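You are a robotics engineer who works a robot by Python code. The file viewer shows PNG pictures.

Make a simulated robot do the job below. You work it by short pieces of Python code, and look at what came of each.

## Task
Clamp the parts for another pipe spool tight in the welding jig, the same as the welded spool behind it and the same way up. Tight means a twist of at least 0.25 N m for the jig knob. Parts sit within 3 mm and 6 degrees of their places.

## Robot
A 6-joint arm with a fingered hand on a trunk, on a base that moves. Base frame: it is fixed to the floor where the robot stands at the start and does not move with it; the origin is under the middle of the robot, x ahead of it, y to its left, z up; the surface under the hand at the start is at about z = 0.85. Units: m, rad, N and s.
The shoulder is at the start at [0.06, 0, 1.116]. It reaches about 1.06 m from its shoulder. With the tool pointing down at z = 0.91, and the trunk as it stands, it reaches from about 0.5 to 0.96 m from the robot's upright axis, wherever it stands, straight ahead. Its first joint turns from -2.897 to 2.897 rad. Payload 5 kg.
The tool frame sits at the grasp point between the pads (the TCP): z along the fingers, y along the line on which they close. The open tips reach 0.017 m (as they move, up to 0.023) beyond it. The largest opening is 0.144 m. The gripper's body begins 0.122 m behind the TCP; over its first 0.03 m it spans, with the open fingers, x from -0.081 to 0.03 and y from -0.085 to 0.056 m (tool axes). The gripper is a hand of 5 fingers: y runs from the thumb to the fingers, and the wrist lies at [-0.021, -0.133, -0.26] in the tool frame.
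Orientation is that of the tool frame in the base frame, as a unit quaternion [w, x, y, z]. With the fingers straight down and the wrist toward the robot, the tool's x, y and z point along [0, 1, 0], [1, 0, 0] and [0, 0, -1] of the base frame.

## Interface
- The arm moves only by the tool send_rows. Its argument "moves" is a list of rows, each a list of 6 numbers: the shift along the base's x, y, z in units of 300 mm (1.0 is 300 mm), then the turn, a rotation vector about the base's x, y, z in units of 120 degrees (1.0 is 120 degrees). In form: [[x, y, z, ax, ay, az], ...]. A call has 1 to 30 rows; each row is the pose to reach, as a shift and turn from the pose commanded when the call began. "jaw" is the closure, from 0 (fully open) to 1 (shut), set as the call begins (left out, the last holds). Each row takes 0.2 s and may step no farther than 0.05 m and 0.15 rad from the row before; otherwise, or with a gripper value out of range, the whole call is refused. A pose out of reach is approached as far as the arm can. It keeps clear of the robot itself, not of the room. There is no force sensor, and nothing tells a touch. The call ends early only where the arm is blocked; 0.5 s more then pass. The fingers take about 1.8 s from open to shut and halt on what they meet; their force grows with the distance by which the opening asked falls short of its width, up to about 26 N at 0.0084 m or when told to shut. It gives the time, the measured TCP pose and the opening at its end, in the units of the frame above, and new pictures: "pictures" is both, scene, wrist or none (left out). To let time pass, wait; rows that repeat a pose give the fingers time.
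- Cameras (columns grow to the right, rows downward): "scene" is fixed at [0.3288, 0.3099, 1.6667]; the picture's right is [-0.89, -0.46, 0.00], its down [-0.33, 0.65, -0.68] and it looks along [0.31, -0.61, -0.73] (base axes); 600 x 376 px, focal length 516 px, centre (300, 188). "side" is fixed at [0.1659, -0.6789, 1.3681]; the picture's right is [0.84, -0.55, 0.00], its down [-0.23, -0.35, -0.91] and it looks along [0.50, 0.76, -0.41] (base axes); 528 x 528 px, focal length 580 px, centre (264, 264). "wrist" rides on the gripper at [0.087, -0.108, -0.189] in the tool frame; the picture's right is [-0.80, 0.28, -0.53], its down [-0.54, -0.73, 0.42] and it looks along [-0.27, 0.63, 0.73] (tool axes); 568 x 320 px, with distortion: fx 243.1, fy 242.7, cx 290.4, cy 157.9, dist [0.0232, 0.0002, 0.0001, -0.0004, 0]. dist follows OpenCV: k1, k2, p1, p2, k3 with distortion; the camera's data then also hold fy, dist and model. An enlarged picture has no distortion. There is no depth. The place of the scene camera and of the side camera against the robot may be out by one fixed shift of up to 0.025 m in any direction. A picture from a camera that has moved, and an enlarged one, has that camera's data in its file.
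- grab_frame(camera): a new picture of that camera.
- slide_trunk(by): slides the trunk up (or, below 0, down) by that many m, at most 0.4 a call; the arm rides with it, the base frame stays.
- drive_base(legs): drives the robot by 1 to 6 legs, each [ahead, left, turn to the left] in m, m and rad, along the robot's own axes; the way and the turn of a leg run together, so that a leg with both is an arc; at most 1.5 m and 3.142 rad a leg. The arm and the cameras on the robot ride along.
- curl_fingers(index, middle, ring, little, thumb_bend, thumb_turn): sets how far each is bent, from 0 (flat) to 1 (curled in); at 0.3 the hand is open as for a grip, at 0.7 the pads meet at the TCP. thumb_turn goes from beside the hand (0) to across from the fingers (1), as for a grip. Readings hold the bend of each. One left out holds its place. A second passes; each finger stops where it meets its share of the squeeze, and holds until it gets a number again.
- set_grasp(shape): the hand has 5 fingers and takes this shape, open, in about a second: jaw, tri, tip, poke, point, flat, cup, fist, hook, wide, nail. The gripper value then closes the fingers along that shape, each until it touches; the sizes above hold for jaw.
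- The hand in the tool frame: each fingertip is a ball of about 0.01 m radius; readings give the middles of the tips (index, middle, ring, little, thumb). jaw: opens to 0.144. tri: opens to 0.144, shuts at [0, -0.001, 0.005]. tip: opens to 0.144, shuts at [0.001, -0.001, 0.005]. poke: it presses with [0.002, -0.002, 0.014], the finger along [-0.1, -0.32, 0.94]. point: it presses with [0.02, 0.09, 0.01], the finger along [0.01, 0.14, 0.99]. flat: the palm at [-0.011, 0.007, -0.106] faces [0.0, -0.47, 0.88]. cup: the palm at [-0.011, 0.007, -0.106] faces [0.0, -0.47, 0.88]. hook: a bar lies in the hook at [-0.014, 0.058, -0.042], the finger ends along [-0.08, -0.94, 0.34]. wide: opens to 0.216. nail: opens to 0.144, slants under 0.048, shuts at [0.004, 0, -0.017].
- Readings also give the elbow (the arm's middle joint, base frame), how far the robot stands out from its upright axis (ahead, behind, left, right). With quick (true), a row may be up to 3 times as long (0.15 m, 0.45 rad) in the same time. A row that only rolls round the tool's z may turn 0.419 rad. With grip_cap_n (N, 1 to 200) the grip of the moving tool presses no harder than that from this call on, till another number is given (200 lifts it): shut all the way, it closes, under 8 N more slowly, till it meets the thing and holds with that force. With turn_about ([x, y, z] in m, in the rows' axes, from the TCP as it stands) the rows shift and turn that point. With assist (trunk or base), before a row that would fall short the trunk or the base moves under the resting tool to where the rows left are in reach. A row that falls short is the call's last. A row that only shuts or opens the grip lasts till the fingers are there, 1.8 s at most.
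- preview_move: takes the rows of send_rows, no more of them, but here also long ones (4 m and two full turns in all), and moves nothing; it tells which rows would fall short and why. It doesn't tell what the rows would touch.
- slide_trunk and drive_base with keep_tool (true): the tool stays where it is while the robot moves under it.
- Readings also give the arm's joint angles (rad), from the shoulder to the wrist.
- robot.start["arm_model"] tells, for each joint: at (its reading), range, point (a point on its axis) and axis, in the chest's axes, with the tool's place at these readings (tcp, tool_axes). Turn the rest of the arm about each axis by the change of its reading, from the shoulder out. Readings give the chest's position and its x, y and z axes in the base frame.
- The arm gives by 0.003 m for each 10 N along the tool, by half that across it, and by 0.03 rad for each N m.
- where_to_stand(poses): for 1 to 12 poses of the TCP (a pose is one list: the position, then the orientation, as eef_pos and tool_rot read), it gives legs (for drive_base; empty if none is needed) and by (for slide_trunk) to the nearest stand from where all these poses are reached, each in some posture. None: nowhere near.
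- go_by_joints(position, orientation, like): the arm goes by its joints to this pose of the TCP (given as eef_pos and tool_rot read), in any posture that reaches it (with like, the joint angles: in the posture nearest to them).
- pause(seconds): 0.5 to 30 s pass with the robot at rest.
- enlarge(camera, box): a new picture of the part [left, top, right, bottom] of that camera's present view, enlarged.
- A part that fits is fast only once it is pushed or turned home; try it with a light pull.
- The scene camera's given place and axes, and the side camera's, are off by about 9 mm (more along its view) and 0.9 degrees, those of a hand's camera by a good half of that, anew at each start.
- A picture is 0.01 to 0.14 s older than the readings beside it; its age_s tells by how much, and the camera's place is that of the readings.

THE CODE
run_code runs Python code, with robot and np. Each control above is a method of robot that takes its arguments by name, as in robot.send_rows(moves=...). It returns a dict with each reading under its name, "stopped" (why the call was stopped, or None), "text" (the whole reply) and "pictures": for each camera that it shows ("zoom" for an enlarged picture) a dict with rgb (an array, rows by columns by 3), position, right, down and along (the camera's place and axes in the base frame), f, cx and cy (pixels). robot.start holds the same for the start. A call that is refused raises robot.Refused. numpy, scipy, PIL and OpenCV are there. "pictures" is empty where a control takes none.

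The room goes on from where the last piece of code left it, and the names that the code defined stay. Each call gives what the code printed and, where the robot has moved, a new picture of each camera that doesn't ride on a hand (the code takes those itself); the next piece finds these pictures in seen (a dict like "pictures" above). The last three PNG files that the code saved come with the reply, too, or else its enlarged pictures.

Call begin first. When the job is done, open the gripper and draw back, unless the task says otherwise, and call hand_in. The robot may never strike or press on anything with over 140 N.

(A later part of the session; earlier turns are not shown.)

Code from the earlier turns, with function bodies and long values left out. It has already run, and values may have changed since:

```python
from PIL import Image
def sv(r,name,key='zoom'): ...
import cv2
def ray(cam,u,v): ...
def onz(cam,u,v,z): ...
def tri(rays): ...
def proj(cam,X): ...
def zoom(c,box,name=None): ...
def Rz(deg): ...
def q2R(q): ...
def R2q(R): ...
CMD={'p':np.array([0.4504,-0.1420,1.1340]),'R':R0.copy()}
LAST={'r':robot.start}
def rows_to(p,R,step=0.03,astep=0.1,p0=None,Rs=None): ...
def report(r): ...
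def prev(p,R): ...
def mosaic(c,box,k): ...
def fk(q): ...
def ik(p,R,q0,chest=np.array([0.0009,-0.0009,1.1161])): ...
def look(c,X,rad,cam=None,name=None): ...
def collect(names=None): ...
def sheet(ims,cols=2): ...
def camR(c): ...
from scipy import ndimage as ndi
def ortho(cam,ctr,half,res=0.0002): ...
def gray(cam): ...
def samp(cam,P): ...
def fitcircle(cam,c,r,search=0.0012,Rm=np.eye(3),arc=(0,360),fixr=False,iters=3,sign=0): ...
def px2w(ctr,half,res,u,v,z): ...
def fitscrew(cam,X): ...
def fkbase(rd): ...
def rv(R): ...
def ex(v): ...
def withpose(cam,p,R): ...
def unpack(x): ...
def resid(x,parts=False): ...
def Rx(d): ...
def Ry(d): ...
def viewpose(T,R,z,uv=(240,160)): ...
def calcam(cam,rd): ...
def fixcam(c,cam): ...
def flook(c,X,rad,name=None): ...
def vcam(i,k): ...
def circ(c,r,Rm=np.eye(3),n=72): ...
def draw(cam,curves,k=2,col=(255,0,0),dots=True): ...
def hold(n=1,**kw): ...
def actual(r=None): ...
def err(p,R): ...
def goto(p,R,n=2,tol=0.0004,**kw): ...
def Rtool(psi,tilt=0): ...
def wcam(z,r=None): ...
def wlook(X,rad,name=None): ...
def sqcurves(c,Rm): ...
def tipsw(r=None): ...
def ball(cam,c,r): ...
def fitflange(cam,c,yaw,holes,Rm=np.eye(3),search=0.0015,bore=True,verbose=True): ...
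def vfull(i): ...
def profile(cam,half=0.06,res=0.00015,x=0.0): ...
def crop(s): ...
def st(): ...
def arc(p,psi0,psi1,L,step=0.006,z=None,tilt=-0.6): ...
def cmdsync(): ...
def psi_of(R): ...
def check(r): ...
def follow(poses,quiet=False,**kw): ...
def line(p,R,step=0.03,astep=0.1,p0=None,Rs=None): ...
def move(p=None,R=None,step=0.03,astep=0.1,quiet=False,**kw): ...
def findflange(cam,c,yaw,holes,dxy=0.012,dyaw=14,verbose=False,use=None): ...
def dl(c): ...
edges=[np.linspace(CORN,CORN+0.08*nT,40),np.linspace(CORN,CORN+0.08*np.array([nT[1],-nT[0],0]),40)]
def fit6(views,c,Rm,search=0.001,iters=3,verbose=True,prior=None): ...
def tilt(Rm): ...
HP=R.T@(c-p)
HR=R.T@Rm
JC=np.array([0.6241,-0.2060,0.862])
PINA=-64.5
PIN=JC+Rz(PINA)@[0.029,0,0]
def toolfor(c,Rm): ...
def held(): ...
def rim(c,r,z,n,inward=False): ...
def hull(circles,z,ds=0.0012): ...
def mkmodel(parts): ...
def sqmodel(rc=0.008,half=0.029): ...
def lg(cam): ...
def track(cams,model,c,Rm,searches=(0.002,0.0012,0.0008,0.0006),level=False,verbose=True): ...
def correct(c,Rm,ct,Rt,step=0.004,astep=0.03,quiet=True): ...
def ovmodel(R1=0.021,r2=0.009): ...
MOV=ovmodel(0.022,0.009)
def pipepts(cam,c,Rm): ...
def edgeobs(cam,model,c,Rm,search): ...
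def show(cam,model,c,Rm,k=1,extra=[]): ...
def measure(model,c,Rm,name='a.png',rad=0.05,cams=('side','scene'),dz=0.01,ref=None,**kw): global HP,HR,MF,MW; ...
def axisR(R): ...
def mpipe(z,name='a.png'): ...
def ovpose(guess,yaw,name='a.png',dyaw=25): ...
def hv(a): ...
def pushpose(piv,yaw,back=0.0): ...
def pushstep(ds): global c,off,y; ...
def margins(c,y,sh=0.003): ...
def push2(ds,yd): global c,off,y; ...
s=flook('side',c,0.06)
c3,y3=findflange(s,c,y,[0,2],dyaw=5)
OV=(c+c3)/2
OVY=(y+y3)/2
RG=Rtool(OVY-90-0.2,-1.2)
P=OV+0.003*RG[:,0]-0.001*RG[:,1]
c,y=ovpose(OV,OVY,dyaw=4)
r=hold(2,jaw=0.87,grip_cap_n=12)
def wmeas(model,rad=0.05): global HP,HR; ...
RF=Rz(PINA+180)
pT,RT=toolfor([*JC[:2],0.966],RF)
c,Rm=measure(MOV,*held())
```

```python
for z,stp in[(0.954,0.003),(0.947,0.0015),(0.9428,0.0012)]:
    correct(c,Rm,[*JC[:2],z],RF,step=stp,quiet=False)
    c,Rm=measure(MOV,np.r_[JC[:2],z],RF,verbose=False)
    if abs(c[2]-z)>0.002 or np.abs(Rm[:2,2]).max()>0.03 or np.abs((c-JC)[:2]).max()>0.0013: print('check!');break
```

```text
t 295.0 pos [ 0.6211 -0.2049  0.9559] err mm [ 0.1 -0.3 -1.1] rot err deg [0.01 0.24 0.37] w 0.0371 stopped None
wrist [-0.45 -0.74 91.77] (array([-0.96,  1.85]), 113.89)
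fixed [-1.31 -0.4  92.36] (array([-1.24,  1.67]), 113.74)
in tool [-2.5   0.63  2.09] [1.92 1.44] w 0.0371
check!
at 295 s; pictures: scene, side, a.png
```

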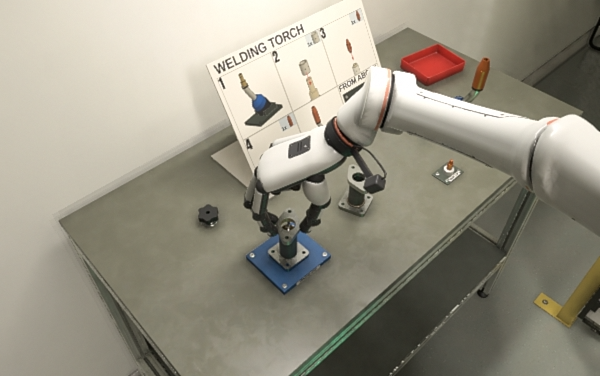

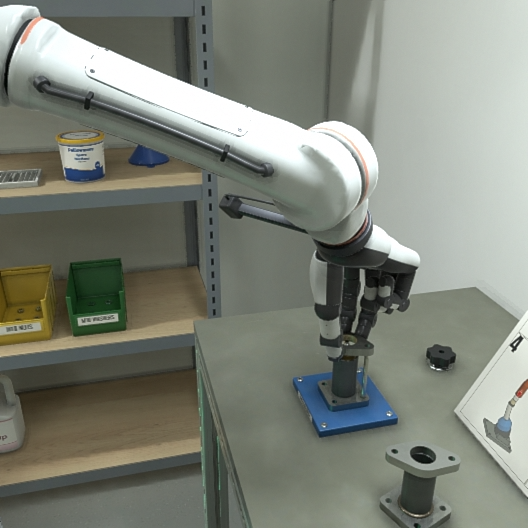

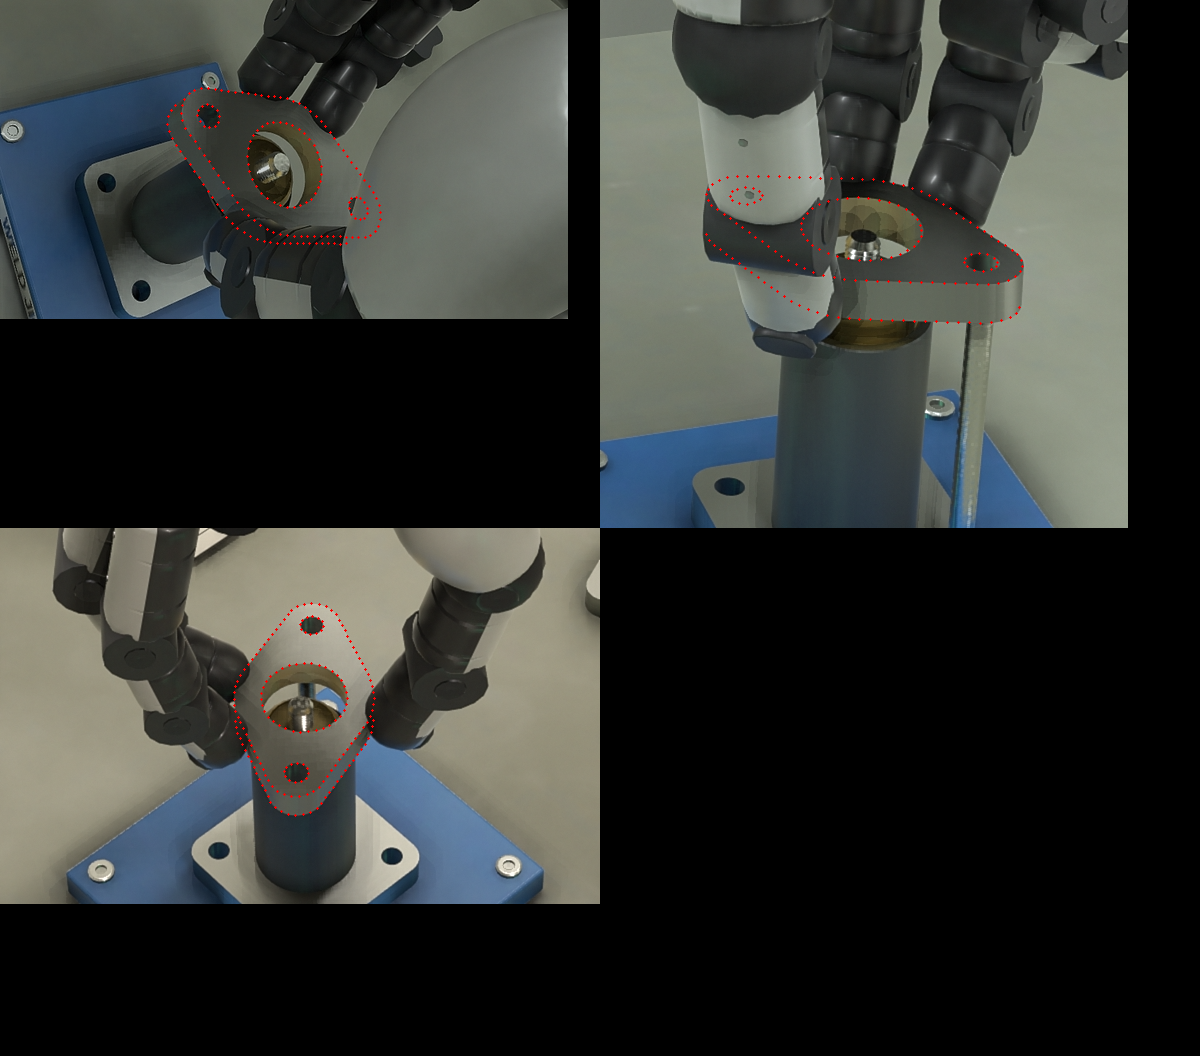

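```python
for i in range(3):
    correct(c,Rm,[*JC[:2],0.953],RF,step=0.002,quiet=False)
    c,Rm=measure(MOV,np.r_[JC[:2],0.953],RF,verbose=False)
    hole=c-0.029*Rm[:,0]-0.01*Rm[:,2];bore=c-0.01*Rm[:,2];print('hole-pin',(hole-PIN)[:2]*1000,'bore',(bore-JC)[:2]*1000)
    if np.linalg.norm((hole-PIN)[:2])<0.0009 and np.linalg.norm((bore-JC)[:2])<0.0009 and np.abs(Rm[:2,2]).max()<0.025:
        correct(c,Rm,[*JC[:2],0.9455],RF,step=0.0015,quiet=False)
        c,Rm=measure(MOV,np.r_[JC[:2],0.9455],RF,verbose=False);break
```

```text
t 295.8 pos [ 0.6235 -0.2041  0.9556] err mm [ 1.5  0.1 -0.3] rot err deg [0.26 0.14 0.21] w 0.0359 stopped None
wrist [ 1.58  0.43 90.78] (array([ 0.99, -1.47]), 116.06)
fixed [ 0.71  0.48 90.92] (array([ 0.66, -1.24]), 116.17)
in tool [-2.75  0.74  2.36] [0.39 1.53] w 0.0359
hole-pin [1.1008 0.8456] bore [0.8236 0.6993]
t 296.5 pos [ 0.6203 -0.2045  0.956 ] err mm [-0.7  0.1  0. ] rot err deg [0.28 0.32 0.15] w 0.0359 stopped None
wrist [-0.88 -0.29 90.99] (array([ 0.18, -0.25]), 115.59)
fixed [-1.18  0.17 91.26] (array([-0.06, -0.15]), 115.57)
in tool [-2.78  0.74  2.33] [0.4  1.32] w 0.0359
hole-pin [-1.067   0.0875] bore [-1.1033  0.0699]
t 297.2 pos [ 0.6219 -0.2059  0.9538] err mm [-0.2 -1.3 -2. ] rot err deg [0.   0.27 0.22] w 0.0359 stopped None
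wrist [ 0.39 -1.14 90.1 ] (array([0.18, 0.31]), 115.53)
fixed [ 0.06  0.22 90.79] (array([-0.23,  0.24]), 115.64)
in tool [-2.8   0.72  2.32] [0.4  1.51] w 0.0359
hole-pin [ 0.2006 -0.2126] bore [ 0.1598 -0.2324]
t 298.6 pos [ 0.6206 -0.2047  0.9502] err mm [-1.4 -0.3  1.5] rot err deg [-0.27  0.25  0.15] w 0.0352 stopped None
wrist [-0.24 -0.59 84.68] (array([ 0.29, -1.16]), 117.2)
fixed [-0.34  0.08 84.29] (array([ 0.11, -0.89]), 117.29)
in tool [-3.14  0.69  2.25] [-0.85  1.  ] w 0.0352
at 299 s; pictures: scene, side, a.png
```

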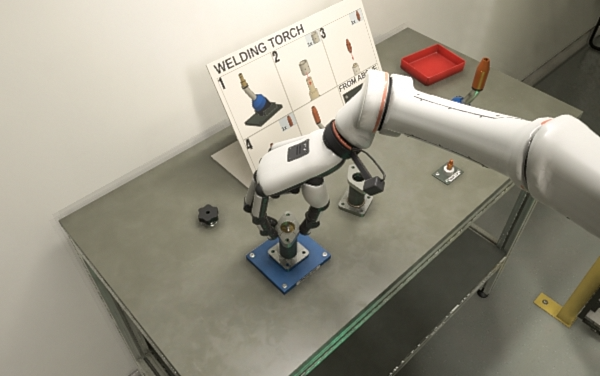

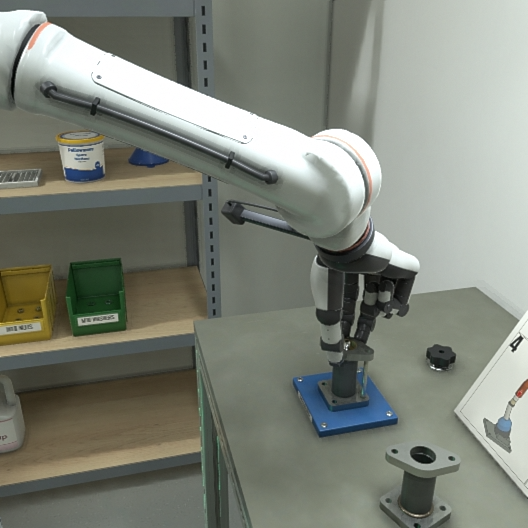

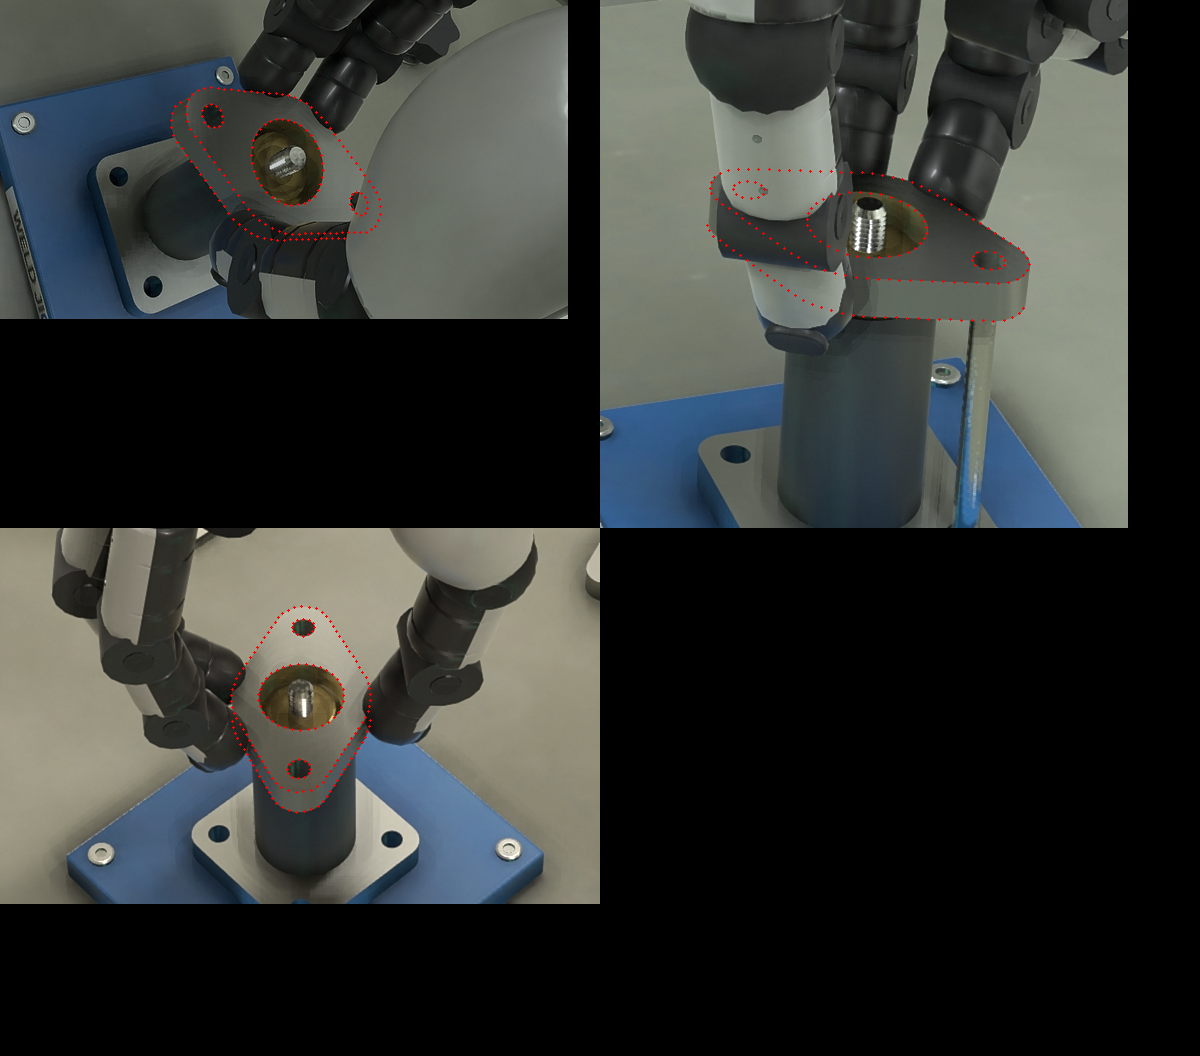

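```python
move(CMD['p']+[0.0004,0,-0.0035],step=0.0012)
c,Rm=measure(MOV,np.r_[JC[:2],0.9425],RF,verbose=False)
r=hold(2,jaw=0.70);r=hold(1,jaw=0.55)
move(CMD['p']+[0,0,0.06],step=0.01)
c,Rm=measure(MOV,np.r_[JC[:2],0.942],RF,verbose=False)
```

```text
t 299.6 pos [ 0.6234 -0.2049  0.9446] err mm [ 1.  -0.5 -0.6] rot err deg [-0.14  0.03  0.15] w 0.0352 stopped None
wrist [ 0.85 -0.41 79.65] (array([-0.17, -0.65]), 115.99)
fixed [ 0.35  0.01 80.3 ] (array([-0.23, -0.28]), 116.01)
in tool [-2.76  0.42  2.26] [-0.15  1.09] w 0.0352
t 303.5 pos [ 0.622  -0.2053  1.0068] err mm [-0.4 -0.9  1.6] rot err deg [-0.   -0.19  0.31] w 0.0642 stopped None
wrist [ 0.53 -0.41 79.51] (array([-0.2 , -0.04]), 115.74)
fixed [ 0.48 -0.09 80.23] (array([-0.01,  0.09]), 115.66)
in tool [-2.76 -0.92 64.66] [0.31 1.49] w 0.0642
at 303 s; pictures: scene, side, a.png
```

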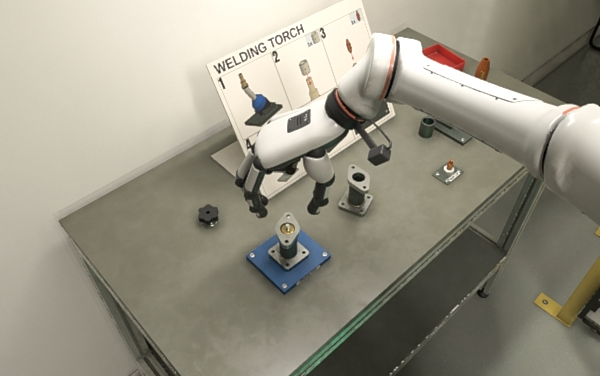

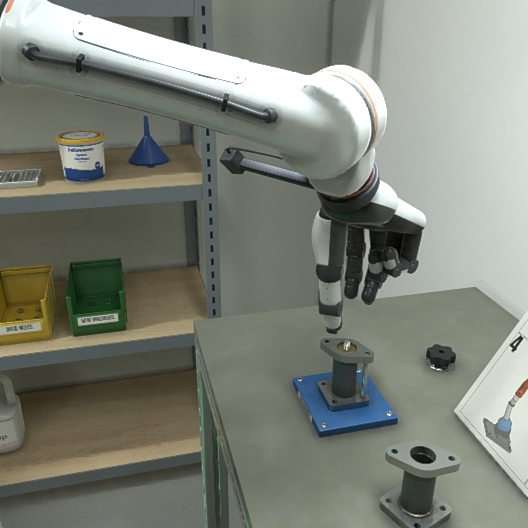

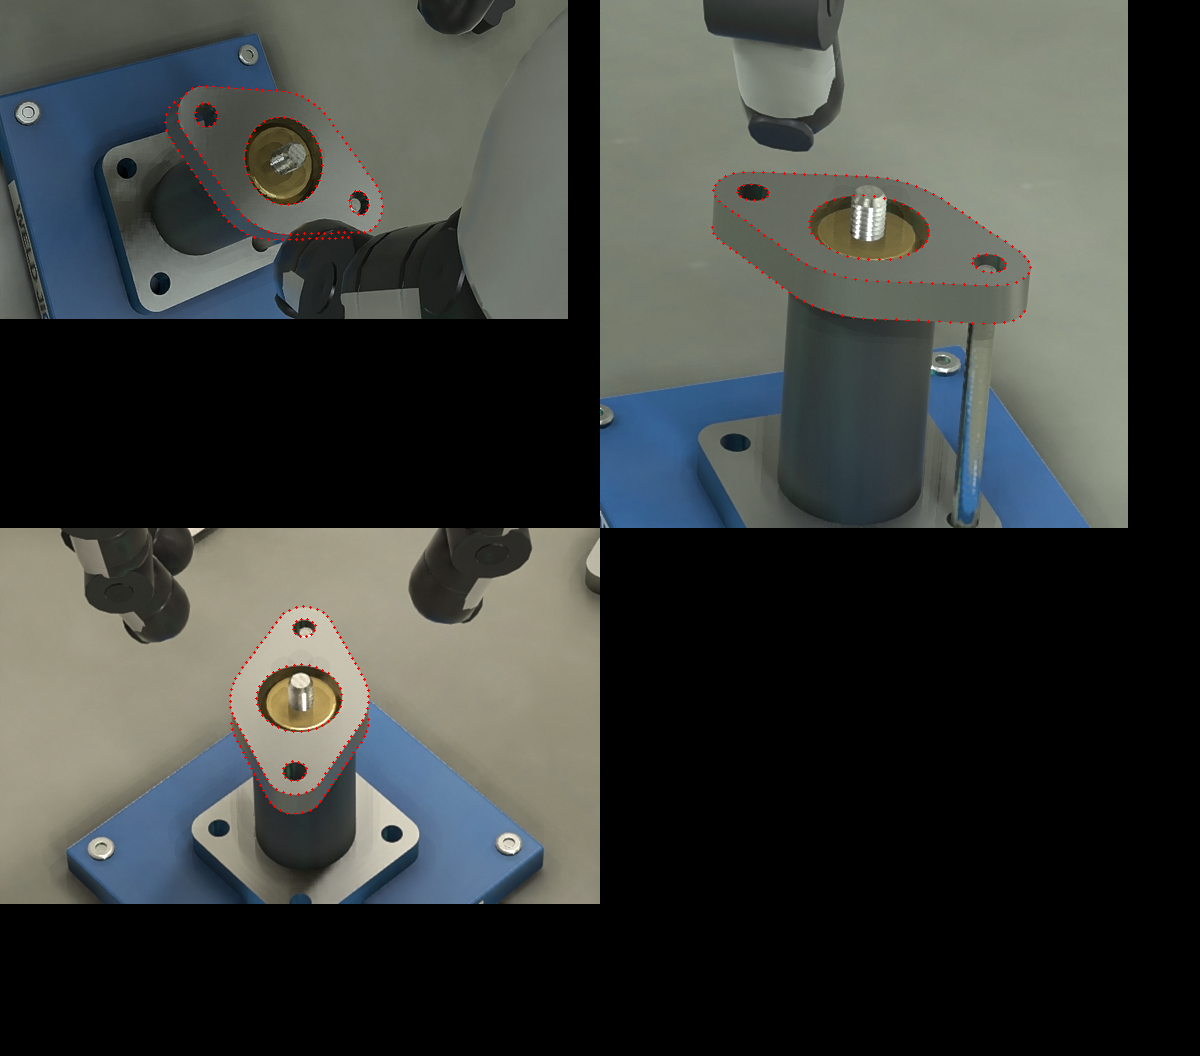

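```python
KN=np.array([0.813,-0.216,0.873])
move([0.74,-0.22,0.98],Rtool(15))
w=wlook(KN-[0,0,0.01],0.03);s=flook('side',KN-[0,0,0.01],0.04);sc_=flook('scene',KN-[0,0,0.01],0.04)
Image.fromarray(sheet([cv2.resize(w['rgb'],None,fx=1,fy=1),s['rgb'],sc_['rgb'],np.clip(ortho(w,KN,0.03,0.00012)*2.0,0,255).astype(np.uint8)])).save('a.png')
KW=w;KS=s;KC=sc_
```

```text
t 304.9 pos [ 0.7408 -0.2205  0.9796] err mm [ 0.8 -0.5 -0.4] rot err deg [-0.02  0.16  0.11] w 0.0646 stopped None
at 305 s; pictures: scene, side, a.png
```

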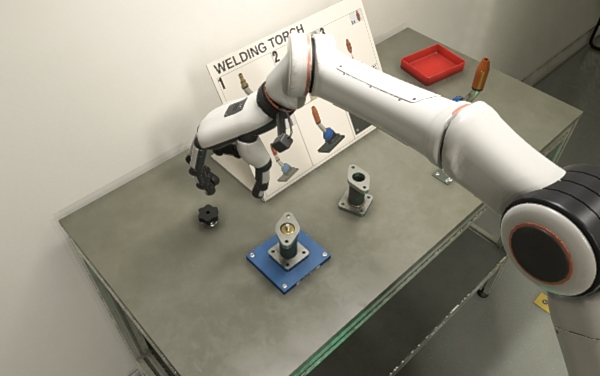

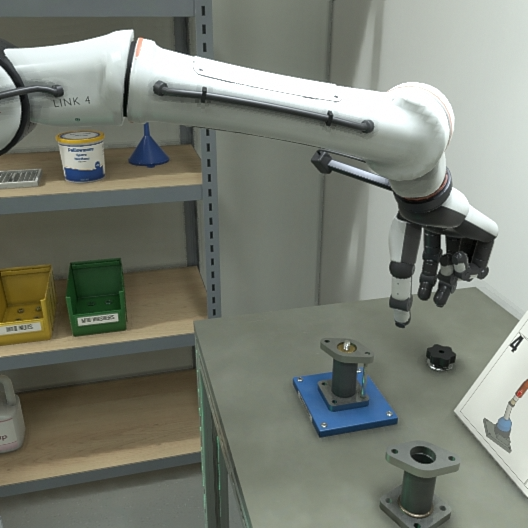

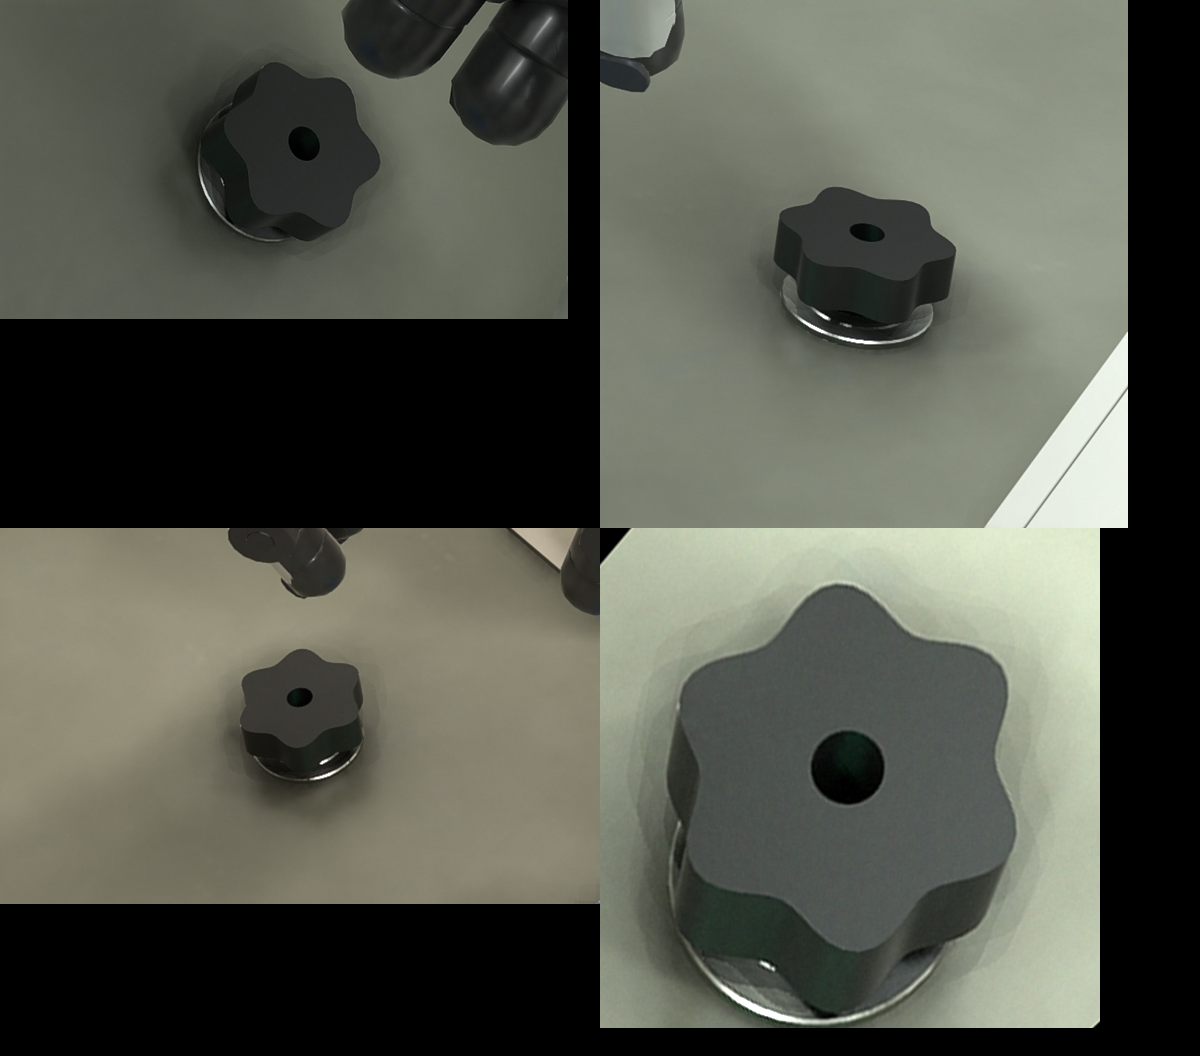

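```python
def knobmodel(H=0.024,hs=0.012,rw=0.019):
    th=np.arange(144)*2*np.pi/144;r=0.020+0.002*np.cos(6*th);X=np.c_[r*np.cos(th),r*np.sin(th),0*th]
    T=np.roll(X,-1,0)-np.roll(X,1,0);T/=np.linalg.norm(T,axis=1)[:,None];N=np.c_[T[:,1],-T[:,0],0*th]
    return mkmodel([((X,N),0),((X-[0,0,hs],N),1),(rim([0,0],0.0044,0,30,True),0)])
for hs in(0.011,0.012,0.013):
    MK=knobmodel(hs=hs);ck,Rk=track([KS,KC],MK,KN,Rz(3));print(hs,ck,tilt(Rk))
MK=knobmodel();ck,Rk=track([KS,KC],MK,KN,Rz(3));cw,Rw=track([KW],MK,ck,Rk);print(cw,tilt(Rw))
ex_=[circ([*ck[:2],0.85],0.019,n=36),circ([*ck[:2],0.852],0.019,n=36)]
Image.fromarray(show(KS,MK,ck,Rk,3,ex_)[400:1200,400:1250]).save('a.png')
ch=np.array(LAST['r']['chest position'])
for sg in(1,-1):
    q=LAST['r']['joint angles']
    for a in range(0,136,15):
        q,e=ik(np.r_[JC[:2],0.97],Rtool(sg*a),q,ch);print(sg*a,np.round(q,2),round(e,4))
```

```text
n [172, 175] med res 0.142
0.011 [ 0.8129 -0.2158  0.873 ] (array([ 0.54, -0.02]), 3.8)
   n [202, 194] med res 0.157
0.012 [ 0.8129 -0.2158  0.873 ] (array([0.52, 0.02]), 3.78)
   n [225, 201] med res 0.148
0.013 [ 0.8129 -0.2158  0.8731] (array([ 0.59, -0.08]), 3.93)
   n [202, 194] med res 0.157
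   n [206] med res 0.091
[ 0.8146 -0.2158  0.8724] (array([0.34, 0.06]), 3.36)
0 [ 0.49  0.14  0.    1.8   0.27  0.78 -0.98] 0.0
15 [ 0.54  0.21  0.    1.71  0.36  0.98 -1.39] 0.0
30 [ 0.57  0.3   0.    1.6   0.34  1.21 -1.72] 0.0
45 [ 0.58  0.39  0.    1.46  0.26  1.45 -2.  ] 0.0
60 [ 0.57  0.5   0.    1.31  0.14  1.7  -2.27] 0.0
75 [ 0.56  0.61  0.    1.14 -0.02  1.96 -2.55] 0.0
90 [ 0.53  0.72  0.    0.96 -0.24  2.24 -2.87] 0.0
105 [ 0.49  0.83  0.    0.77 -0.55  2.58 -3.28] 0.0
120 [ 0.45  0.9   0.    0.65 -1.17  3.14 -4.  ] 0.0051
135 [ 0.4   0.86  0.    0.73 -1.3   3.14 -4.25] 0.0208
0 [ 0.49  0.14  0.    1.8   0.27  0.78 -0.98] 0.0
-15 [ 0.42  0.1   0.    1.85  0.01  0.65 -0.45] 0.0
-30 [ 0.35  0.08  0.    1.87 -0.37  0.65  0.14] 0.0
-45 [ 0.27  0.1   0.    1.85 -0.7   0.79  0.61] 0.0
-60 [ 0.21  0.15  0.    1.79 -0.9   0.99  0.92] 0.0
-75 [ 0.16  0.22  0.    1.7  -1.03  1.23  1.11] 0.0
-90 [ 0.13  0.31  0.    1.58 -1.11  1.47  1.24] 0.0
-105 [ 0.12  0.41  0.    1.44 -1.17  1.72  1.32] 0.0
-120 [ 0.13  0.51  0.    1.29 -1.24  1.97  1.37] 0.0
-135 [ 0.15  0.62  0.    1.12 -1.32  2.25  1.39] 0.0
at 305 s; pictures: a.png
```

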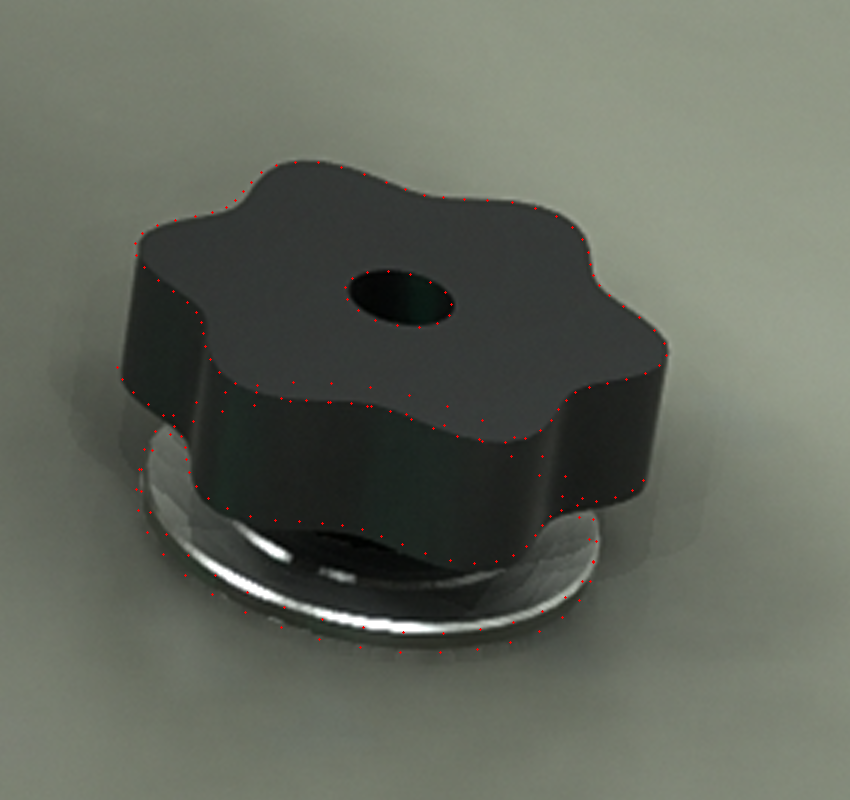

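```python
KN=np.array([0.8129,-0.2158,0.873]);KY=3.7
RG=Rtool(KY-0.2,-1.2);P=KN-0.0022*RG[:,1]
hold(1,jaw=0.58)
move([*P[:2],0.95],RG,step=0.02);move([*P[:2],0.90],RG,step=0.01)
c,Rm=measure(MK,KN,Rz(KY),ref=KN,rad=0.04,verbose=False);assert np.linalg.norm(MF[0]-KN)<0.0015
move([*P[:2],0.8725],RG,step=0.005)
r=hold(2,jaw=0.71);print(r['width'])
r=hold(2,jaw=0.87,grip_cap_n=10);report(r);print(r['fingertips'])
move(CMD['p']+[0,0,0.01],step=0.0025)
c,Rm=measure(MK,KN+[0,0,0.01],Rz(KY),ref=KN,rad=0.04,searches=(0.003,0.002,0.001,0.0006))
```

```text
t 306.6 pos [ 0.8105 -0.2173  0.9494] err mm [-0.2 -1.4 -0.6] rot err deg [0.04 0.15 0.07] w 0.0602 stopped None
t 308.1 pos [ 0.8107 -0.2157  0.9003] err mm [-0.   0.2  0.3] rot err deg [0.04 0.15 0.07] w 0.0602 stopped None
wrist [ 0.09 -0.29  0.07] (array([ 0.42, -1.2 ]), 3.84)
fixed [0.02 0.06 0.02] (array([ 0.59, -0.04]), 3.77)
in tool [-1.89  1.28 26.4 ] [-1.1   1.35] w 0.0602
t 309.8 pos [ 0.8096 -0.2152  0.8725] err mm [-1.1  0.7  0. ] rot err deg [0.04 0.15 0.07] w 0.0602 stopped None
0.0406
t 312.5 pos [ 0.8097 -0.2152  0.8727] err mm [-1.   0.7  0.2] rot err deg [0.04 0.15 0.07] w 0.0333 stopped None
[[0.012, 0.0263, 0.0064], [-0.012, 0.0275, 0.0052], [-0.0356, -0.0097, -0.0896], [-0.0516, -0.0088, -0.0969], [0.0001, -0.026, 0.0038]]
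t 313.6 pos [ 0.8104 -0.2158  0.883 ] err mm [-0.3  0.1  0.5] rot err deg [0.12 0.07 0.07] w 0.0327 stopped None
   n [184] med res 0.103
wrist [ 1.78  0.15 10.36] (array([ 0.46, -0.82]), 4.53)
   n [131, 155] med res 0.146
fixed [1.81 0.37 9.81] (array([ 0.6 , -0.29]), 4.77)
in tool [-0.61  3.65 -0.41] [-0.76  1.54] w 0.0327
at 314 s; pictures: scene, side, a.png
```

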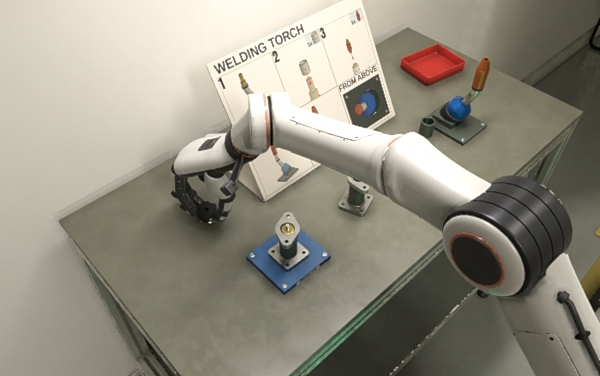

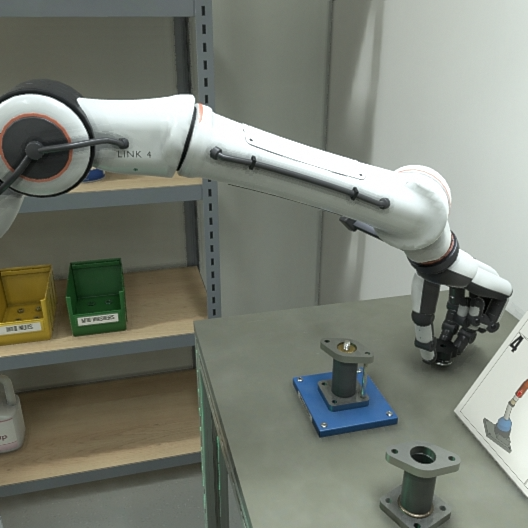

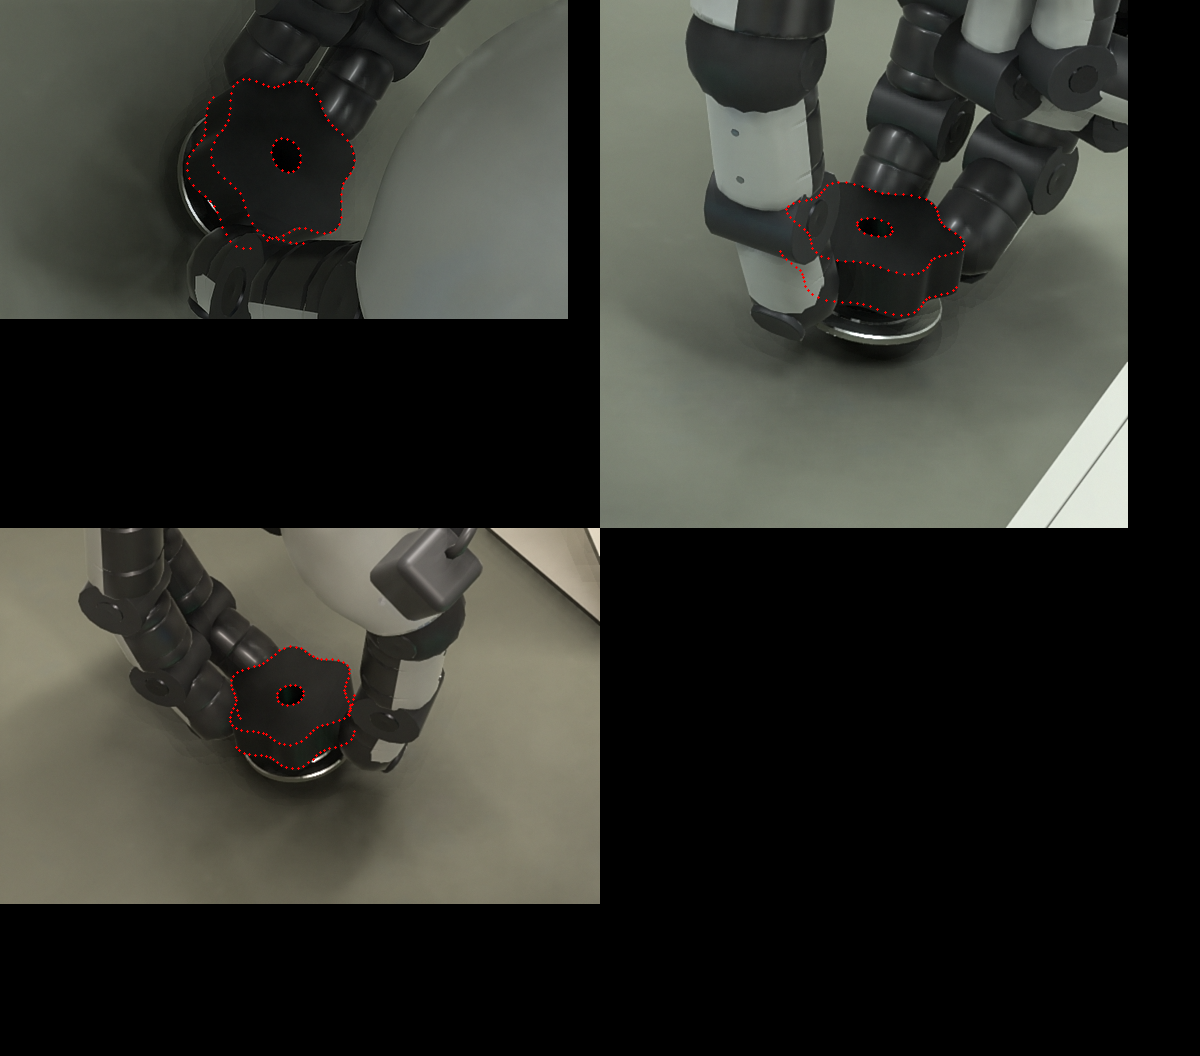

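```python
p,R=actual();HP=R.T@(0.5*(MW[0]+MF[0])-p);HR=R.T@Rz(4.7)
move(CMD['p']+[0,0.01,0.11],step=0.015,quiet=True)
move([0.70,-0.2,1.0],Rtool(25,-1.2),step=0.015,quiet=True)
KY=66;pT,RT=toolfor([*JC[:2],0.998],Rz(KY));move(pT,RT,step=0.012,astep=0.08)
pT,RT=toolfor([*JC[:2],0.980],Rz(KY));move(pT,RT,step=0.005)
c,Rm=measure(MK,*held(),rad=0.04,searches=(0.002,0.0015,0.001,0.0006))
```

```text
t 320.1 pos [ 0.6227 -0.2091  0.9978] err mm [0.6 0.  0. ] rot err deg [0.2  0.24 0.24] w 0.0327 stopped None
t 321.5 pos [ 0.6218 -0.2085  0.9794] err mm [-0.3  0.6 -0.4] rot err deg [0.11 0.37 0.13] w 0.0316 stopped None
   n [198] med res 0.146
wrist [  0.51   1.41 117.  ] (array([ 1.8 , -0.22]), 66.65)
   n [84, 126] med res 0.132
fixed [  0.1    1.14 116.89] (array([ 1.26, -2.42]), 66.11)
in tool [-1.08  3.74 -0.09] [-1.38  1.73] w 0.0316
at 322 s; pictures: scene, side, a.png
```

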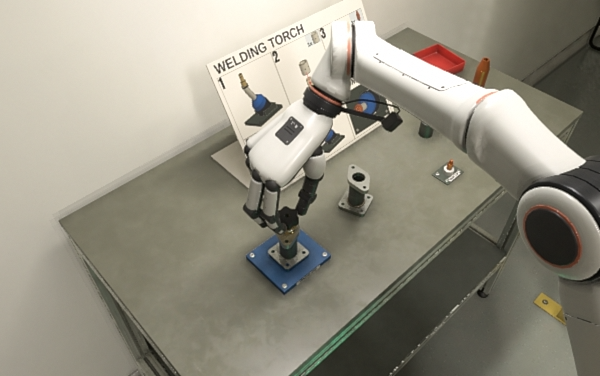

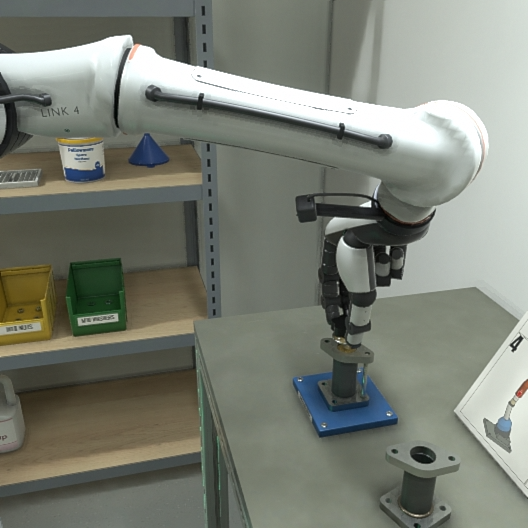

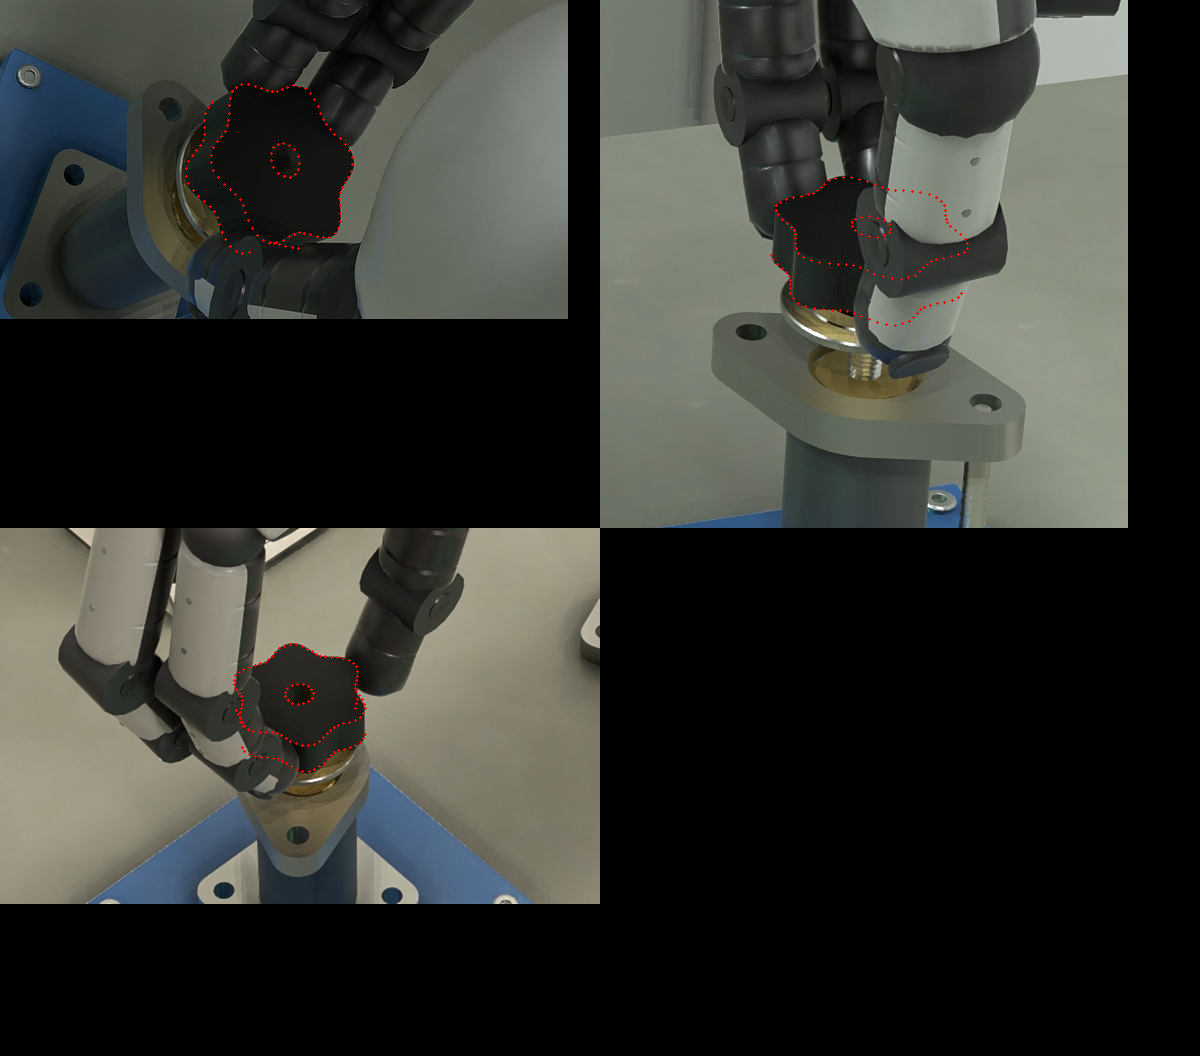

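```python
def lg(cam):
    if '_m' not in cam:
        I=ndi.gaussian_filter(cam['rgb'].astype(float),(0.9,0.9,0));M=ndi.gaussian_filter(I,(6,6,0))+12
        cam['_m']=(np.stack([ndi.sobel(I[...,c],1) for c in range(3)],-1)/8/M,np.stack([ndi.sobel(I[...,c],0) for c in range(3)],-1)/8/M)
    return cam['_m']
def knobmodel(H=0.023,hs=0.012,rw=0.0185,r0=0.02,am=0.002):
    th=np.arange(144)*2*np.pi/144;r=r0+am*np.cos(6*th);X=np.c_[r*np.cos(th),r*np.sin(th),0*th]
    T=np.roll(X,-1,0)-np.roll(X,1,0);T/=np.linalg.norm(T,axis=1)[:,None];N=np.c_[T[:,1],-T[:,0],0*th]
    return mkmodel([((X,N),0),((X-[0,0,hs],N),1),(rim([0,0],0.0044,0,30,True),0),(rim([0,0],rw,-H,100),1)])
for kw in[{},{'hs':0.0125},{'hs':0.013},{'rw':0.018},{'rw':0.019},{'r0':0.0198}]:
    M=knobmodel(**kw);ck,Rk=track([KS,KC],M,KN,Rz(3.7),searches=(0.001,0.0006,0.0005));cw,Rw=track([KW],M,KN+[0.0015,0,0],Rz(3.7),searches=(0.001,0.0006,0.0005));print(kw,ck,tilt(Rk),cw,tilt(Rw))
```

```text
n [222, 194] med res 0.133
   n [222] med res 0.074
{} [ 0.813  -0.2158  0.873 ] (array([0.49, 0.04]), 3.82) [ 0.816  -0.2162  0.8703] (array([-0.65,  0.18]), 3.38)
   n [262, 195] med res 0.134
   n [240] med res 0.086
{'hs': 0.0125} [ 0.813  -0.2159  0.873 ] (array([0.35, 0.1 ]), 3.44) [ 0.8157 -0.2161  0.8708] (array([-0.54,  0.16]), 3.27)
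   n [262, 185] med res 0.116
   n [241] med res 0.076
{'hs': 0.013} [ 0.813  -0.2159  0.8732] (array([0.27, 0.42]), 3.42) [ 0.8159 -0.2162  0.8706] (array([-0.61,  0.02]), 3.38)
   n [208, 218] med res 0.163
   n [240] med res 0.074
{'rw': 0.018} [ 0.8129 -0.2158  0.8731] (array([0.48, 0.1 ]), 3.82) [ 0.8147 -0.2158  0.8723] (array([ 0.31, -0.08]), 3.4)
   n [218, 203] med res 0.125
   n [210] med res 0.076
{'rw': 0.019} [ 0.8129 -0.2158  0.8731] (array([0.52, 0.03]), 3.81) [ 0.8175 -0.2166  0.8681] (array([-1.53,  0.47]), 3.57)
   n [218, 191] med res 0.112
   n [223] med res 0.085
{'r0': 0.0198} [ 0.8129 -0.2159  0.8731] (array([0.05, 0.02]), 3.64) [ 0.8146 -0.2158  0.8724] (array([-0.96,  0.29]), 3.45)
at 322 s; pictures: none, as the robot has not moved
```

```python
MK=knobmodel(hs=0.0127,rw=0.0183,r0=0.0199)
def mknob(z,yaw,name='a.png',cams=('side','scene')):
    c=np.r_[JC[:2],z];w=wlook(c,0.04);fx=[flook(k,c-[0,0,0.015],0.05) for k in cams]
    se=(0.002,0.0015,0.001,0.0006)
    cw,Rw=track([w],MK,c,Rz(yaw),searches=se,verbose=False);cf,Rf=track(fx,MK,c,Rz(yaw),searches=se,verbose=False)
    p,R=actual()
    print('  wrist',np.round((cw-JC)*1000,1),tilt(Rw),'fixed',np.round((cf-JC)*1000,1),tilt(Rf),'in tool',np.round(R.T@(cw-p)*1000,1),'psi',round(psi_of(R),1),'w',LAST['r']['width'])
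    Image.fromarray(sheet([show(w,MK,cw,Rw)]+[show(v,MK,cf,Rf) for v in fx])).save(name)
    global MW,MF;MW=(cw,Rw,w);MF=(cf,Rf,fx)
    return 0.3*cw+0.7*cf,ex(0.5*rv(Rw@Rf.T))@Rf
c,Rm=mknob(0.979,66)
correct(c,ex(0.6*rv(Rm@Rz(66).T))@Rz(66),[*JC[:2],0.976],Rz(66),step=0.002,quiet=False);c,Rm=mknob(0.976,66)
b=c-0.023*Rm[:,2];print('bottom',(b-JC)*1000)
```

```text
wrist [  0.8   1.5 116.6] (array([ 0.82, -0.44]), 66.35) fixed [  0.2   1.5 117.2] (array([ 1.62, -1.06]), 65.52) in tool [-1.3  3.9  0.3] psi 64.9 w 0.0316
t 322.3 pos [ 0.6224 -0.2104  0.9755] err mm [ 0.7  0.2 -1.3] rot err deg [0.14 0.26 0.09] w 0.0316 stopped None
  wrist [  1.   -0.3 114.4] (array([ 0.3 , -0.05]), 66.42) fixed [  0.1  -0.3 115.2] (array([ 0.93, -0.56]), 65.71) in tool [-1.2  3.8  0. ] psi 65.0 w 0.0316
bottom [ 0.0808 -0.1672 91.943 ]
at 322 s; pictures: scene, side, a.png
```

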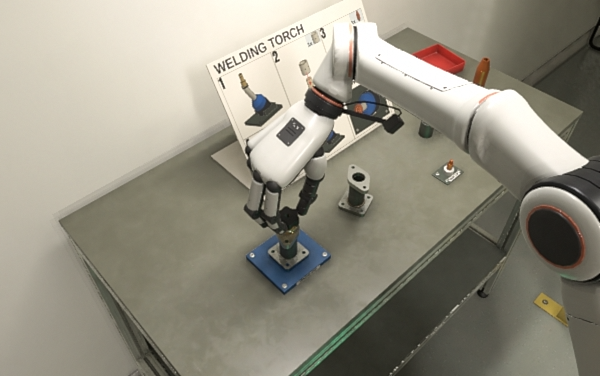

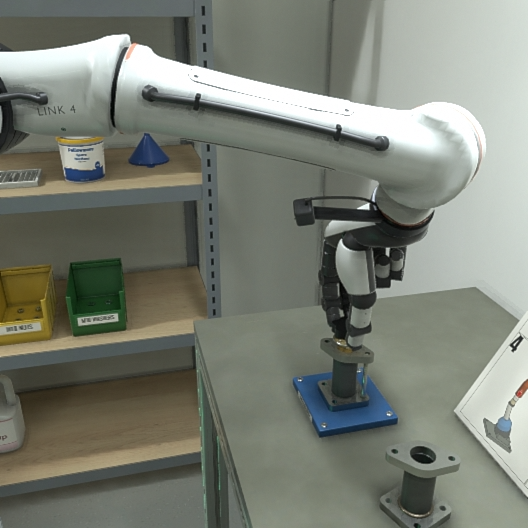

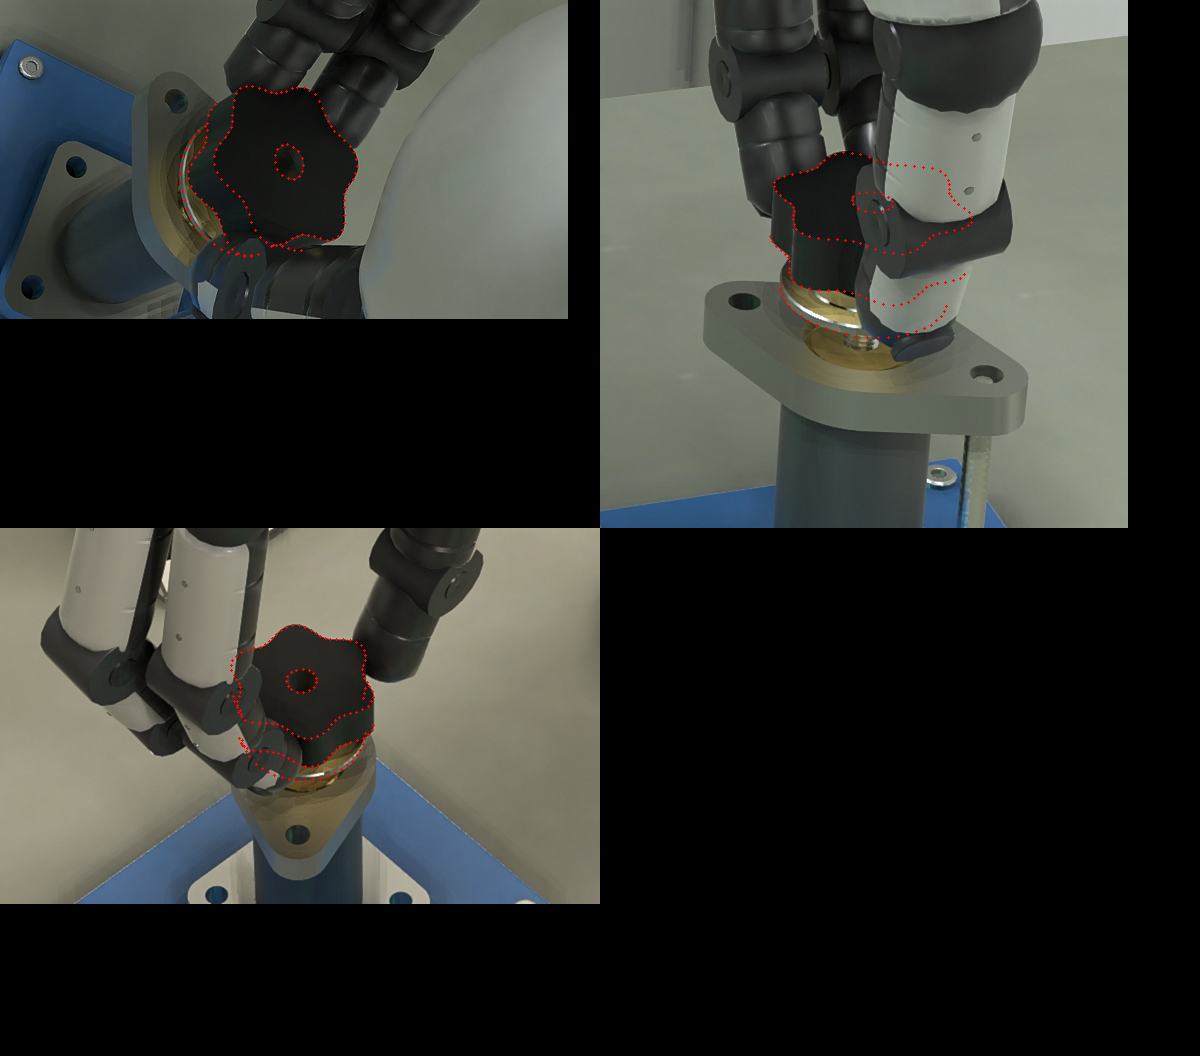

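```python
z0=CMD['p'][2]-c[2];log=[]
for i in range(5):
    move(CMD['p']+[0,0,-0.002],step=0.001,quiet=True);zexp=CMD['p'][2]-z0
    c,Rm=mknob(max(zexp,c[2]-0.0015),66);print('expected',round((zexp-JC[2])*1000,1),'tcp err',round((actual()[0][2]-CMD['p'][2])*1000,1))
    if c[2]-zexp>0.0017: break
```

```text
wrist [  0.2  -0.9 113. ] (array([0.39, 0.11]), 66.44) fixed [  0.1  -0.8 113.2] (array([ 1.05, -0.48]), 65.58) in tool [-1.1  3.7 -0.1] psi 64.9 w 0.0316
expected 112.9 tcp err -0.0
  wrist [  0.7  -0.7 110.4] (array([ 0.3 , -0.33]), 66.26) fixed [  0.   -0.7 110.8] (array([ 1.  , -0.68]), 65.8) in tool [-1.4  4.   0.3] psi 65.0 w 0.0314
expected 110.9 tcp err -0.3
  wrist [ -0.3  -0.5 109.2] (array([0.69, 0.07]), 66.52) fixed [ -0.1  -0.3 108.8] (array([ 1.03, -0.62]), 65.8) in tool [-1.   3.8 -0.4] psi 65.0 w 0.0315
expected 108.9 tcp err -0.1
  wrist [  0.8   0.2 107.5] (array([0.12, 0.01]), 66.35) fixed [  0.    0.2 107.9] (array([ 0.9 , -0.51]), 65.84) in tool [-1.2  4.2  0.1] psi 65.1 w 0.0317
expected 106.9 tcp err 0.8
  wrist [  0.6  -0.1 109.2] (array([0.43, 0.37]), 66.39) fixed [ -0.    0.2 107.9] (array([ 0.75, -0.34]), 65.97) in tool [-0.8  4.3 -0.8] psi 65.0 w 0.0315
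expected 104.9 tcp err 3.4
at 326 s; pictures: scene, side, a.png
```

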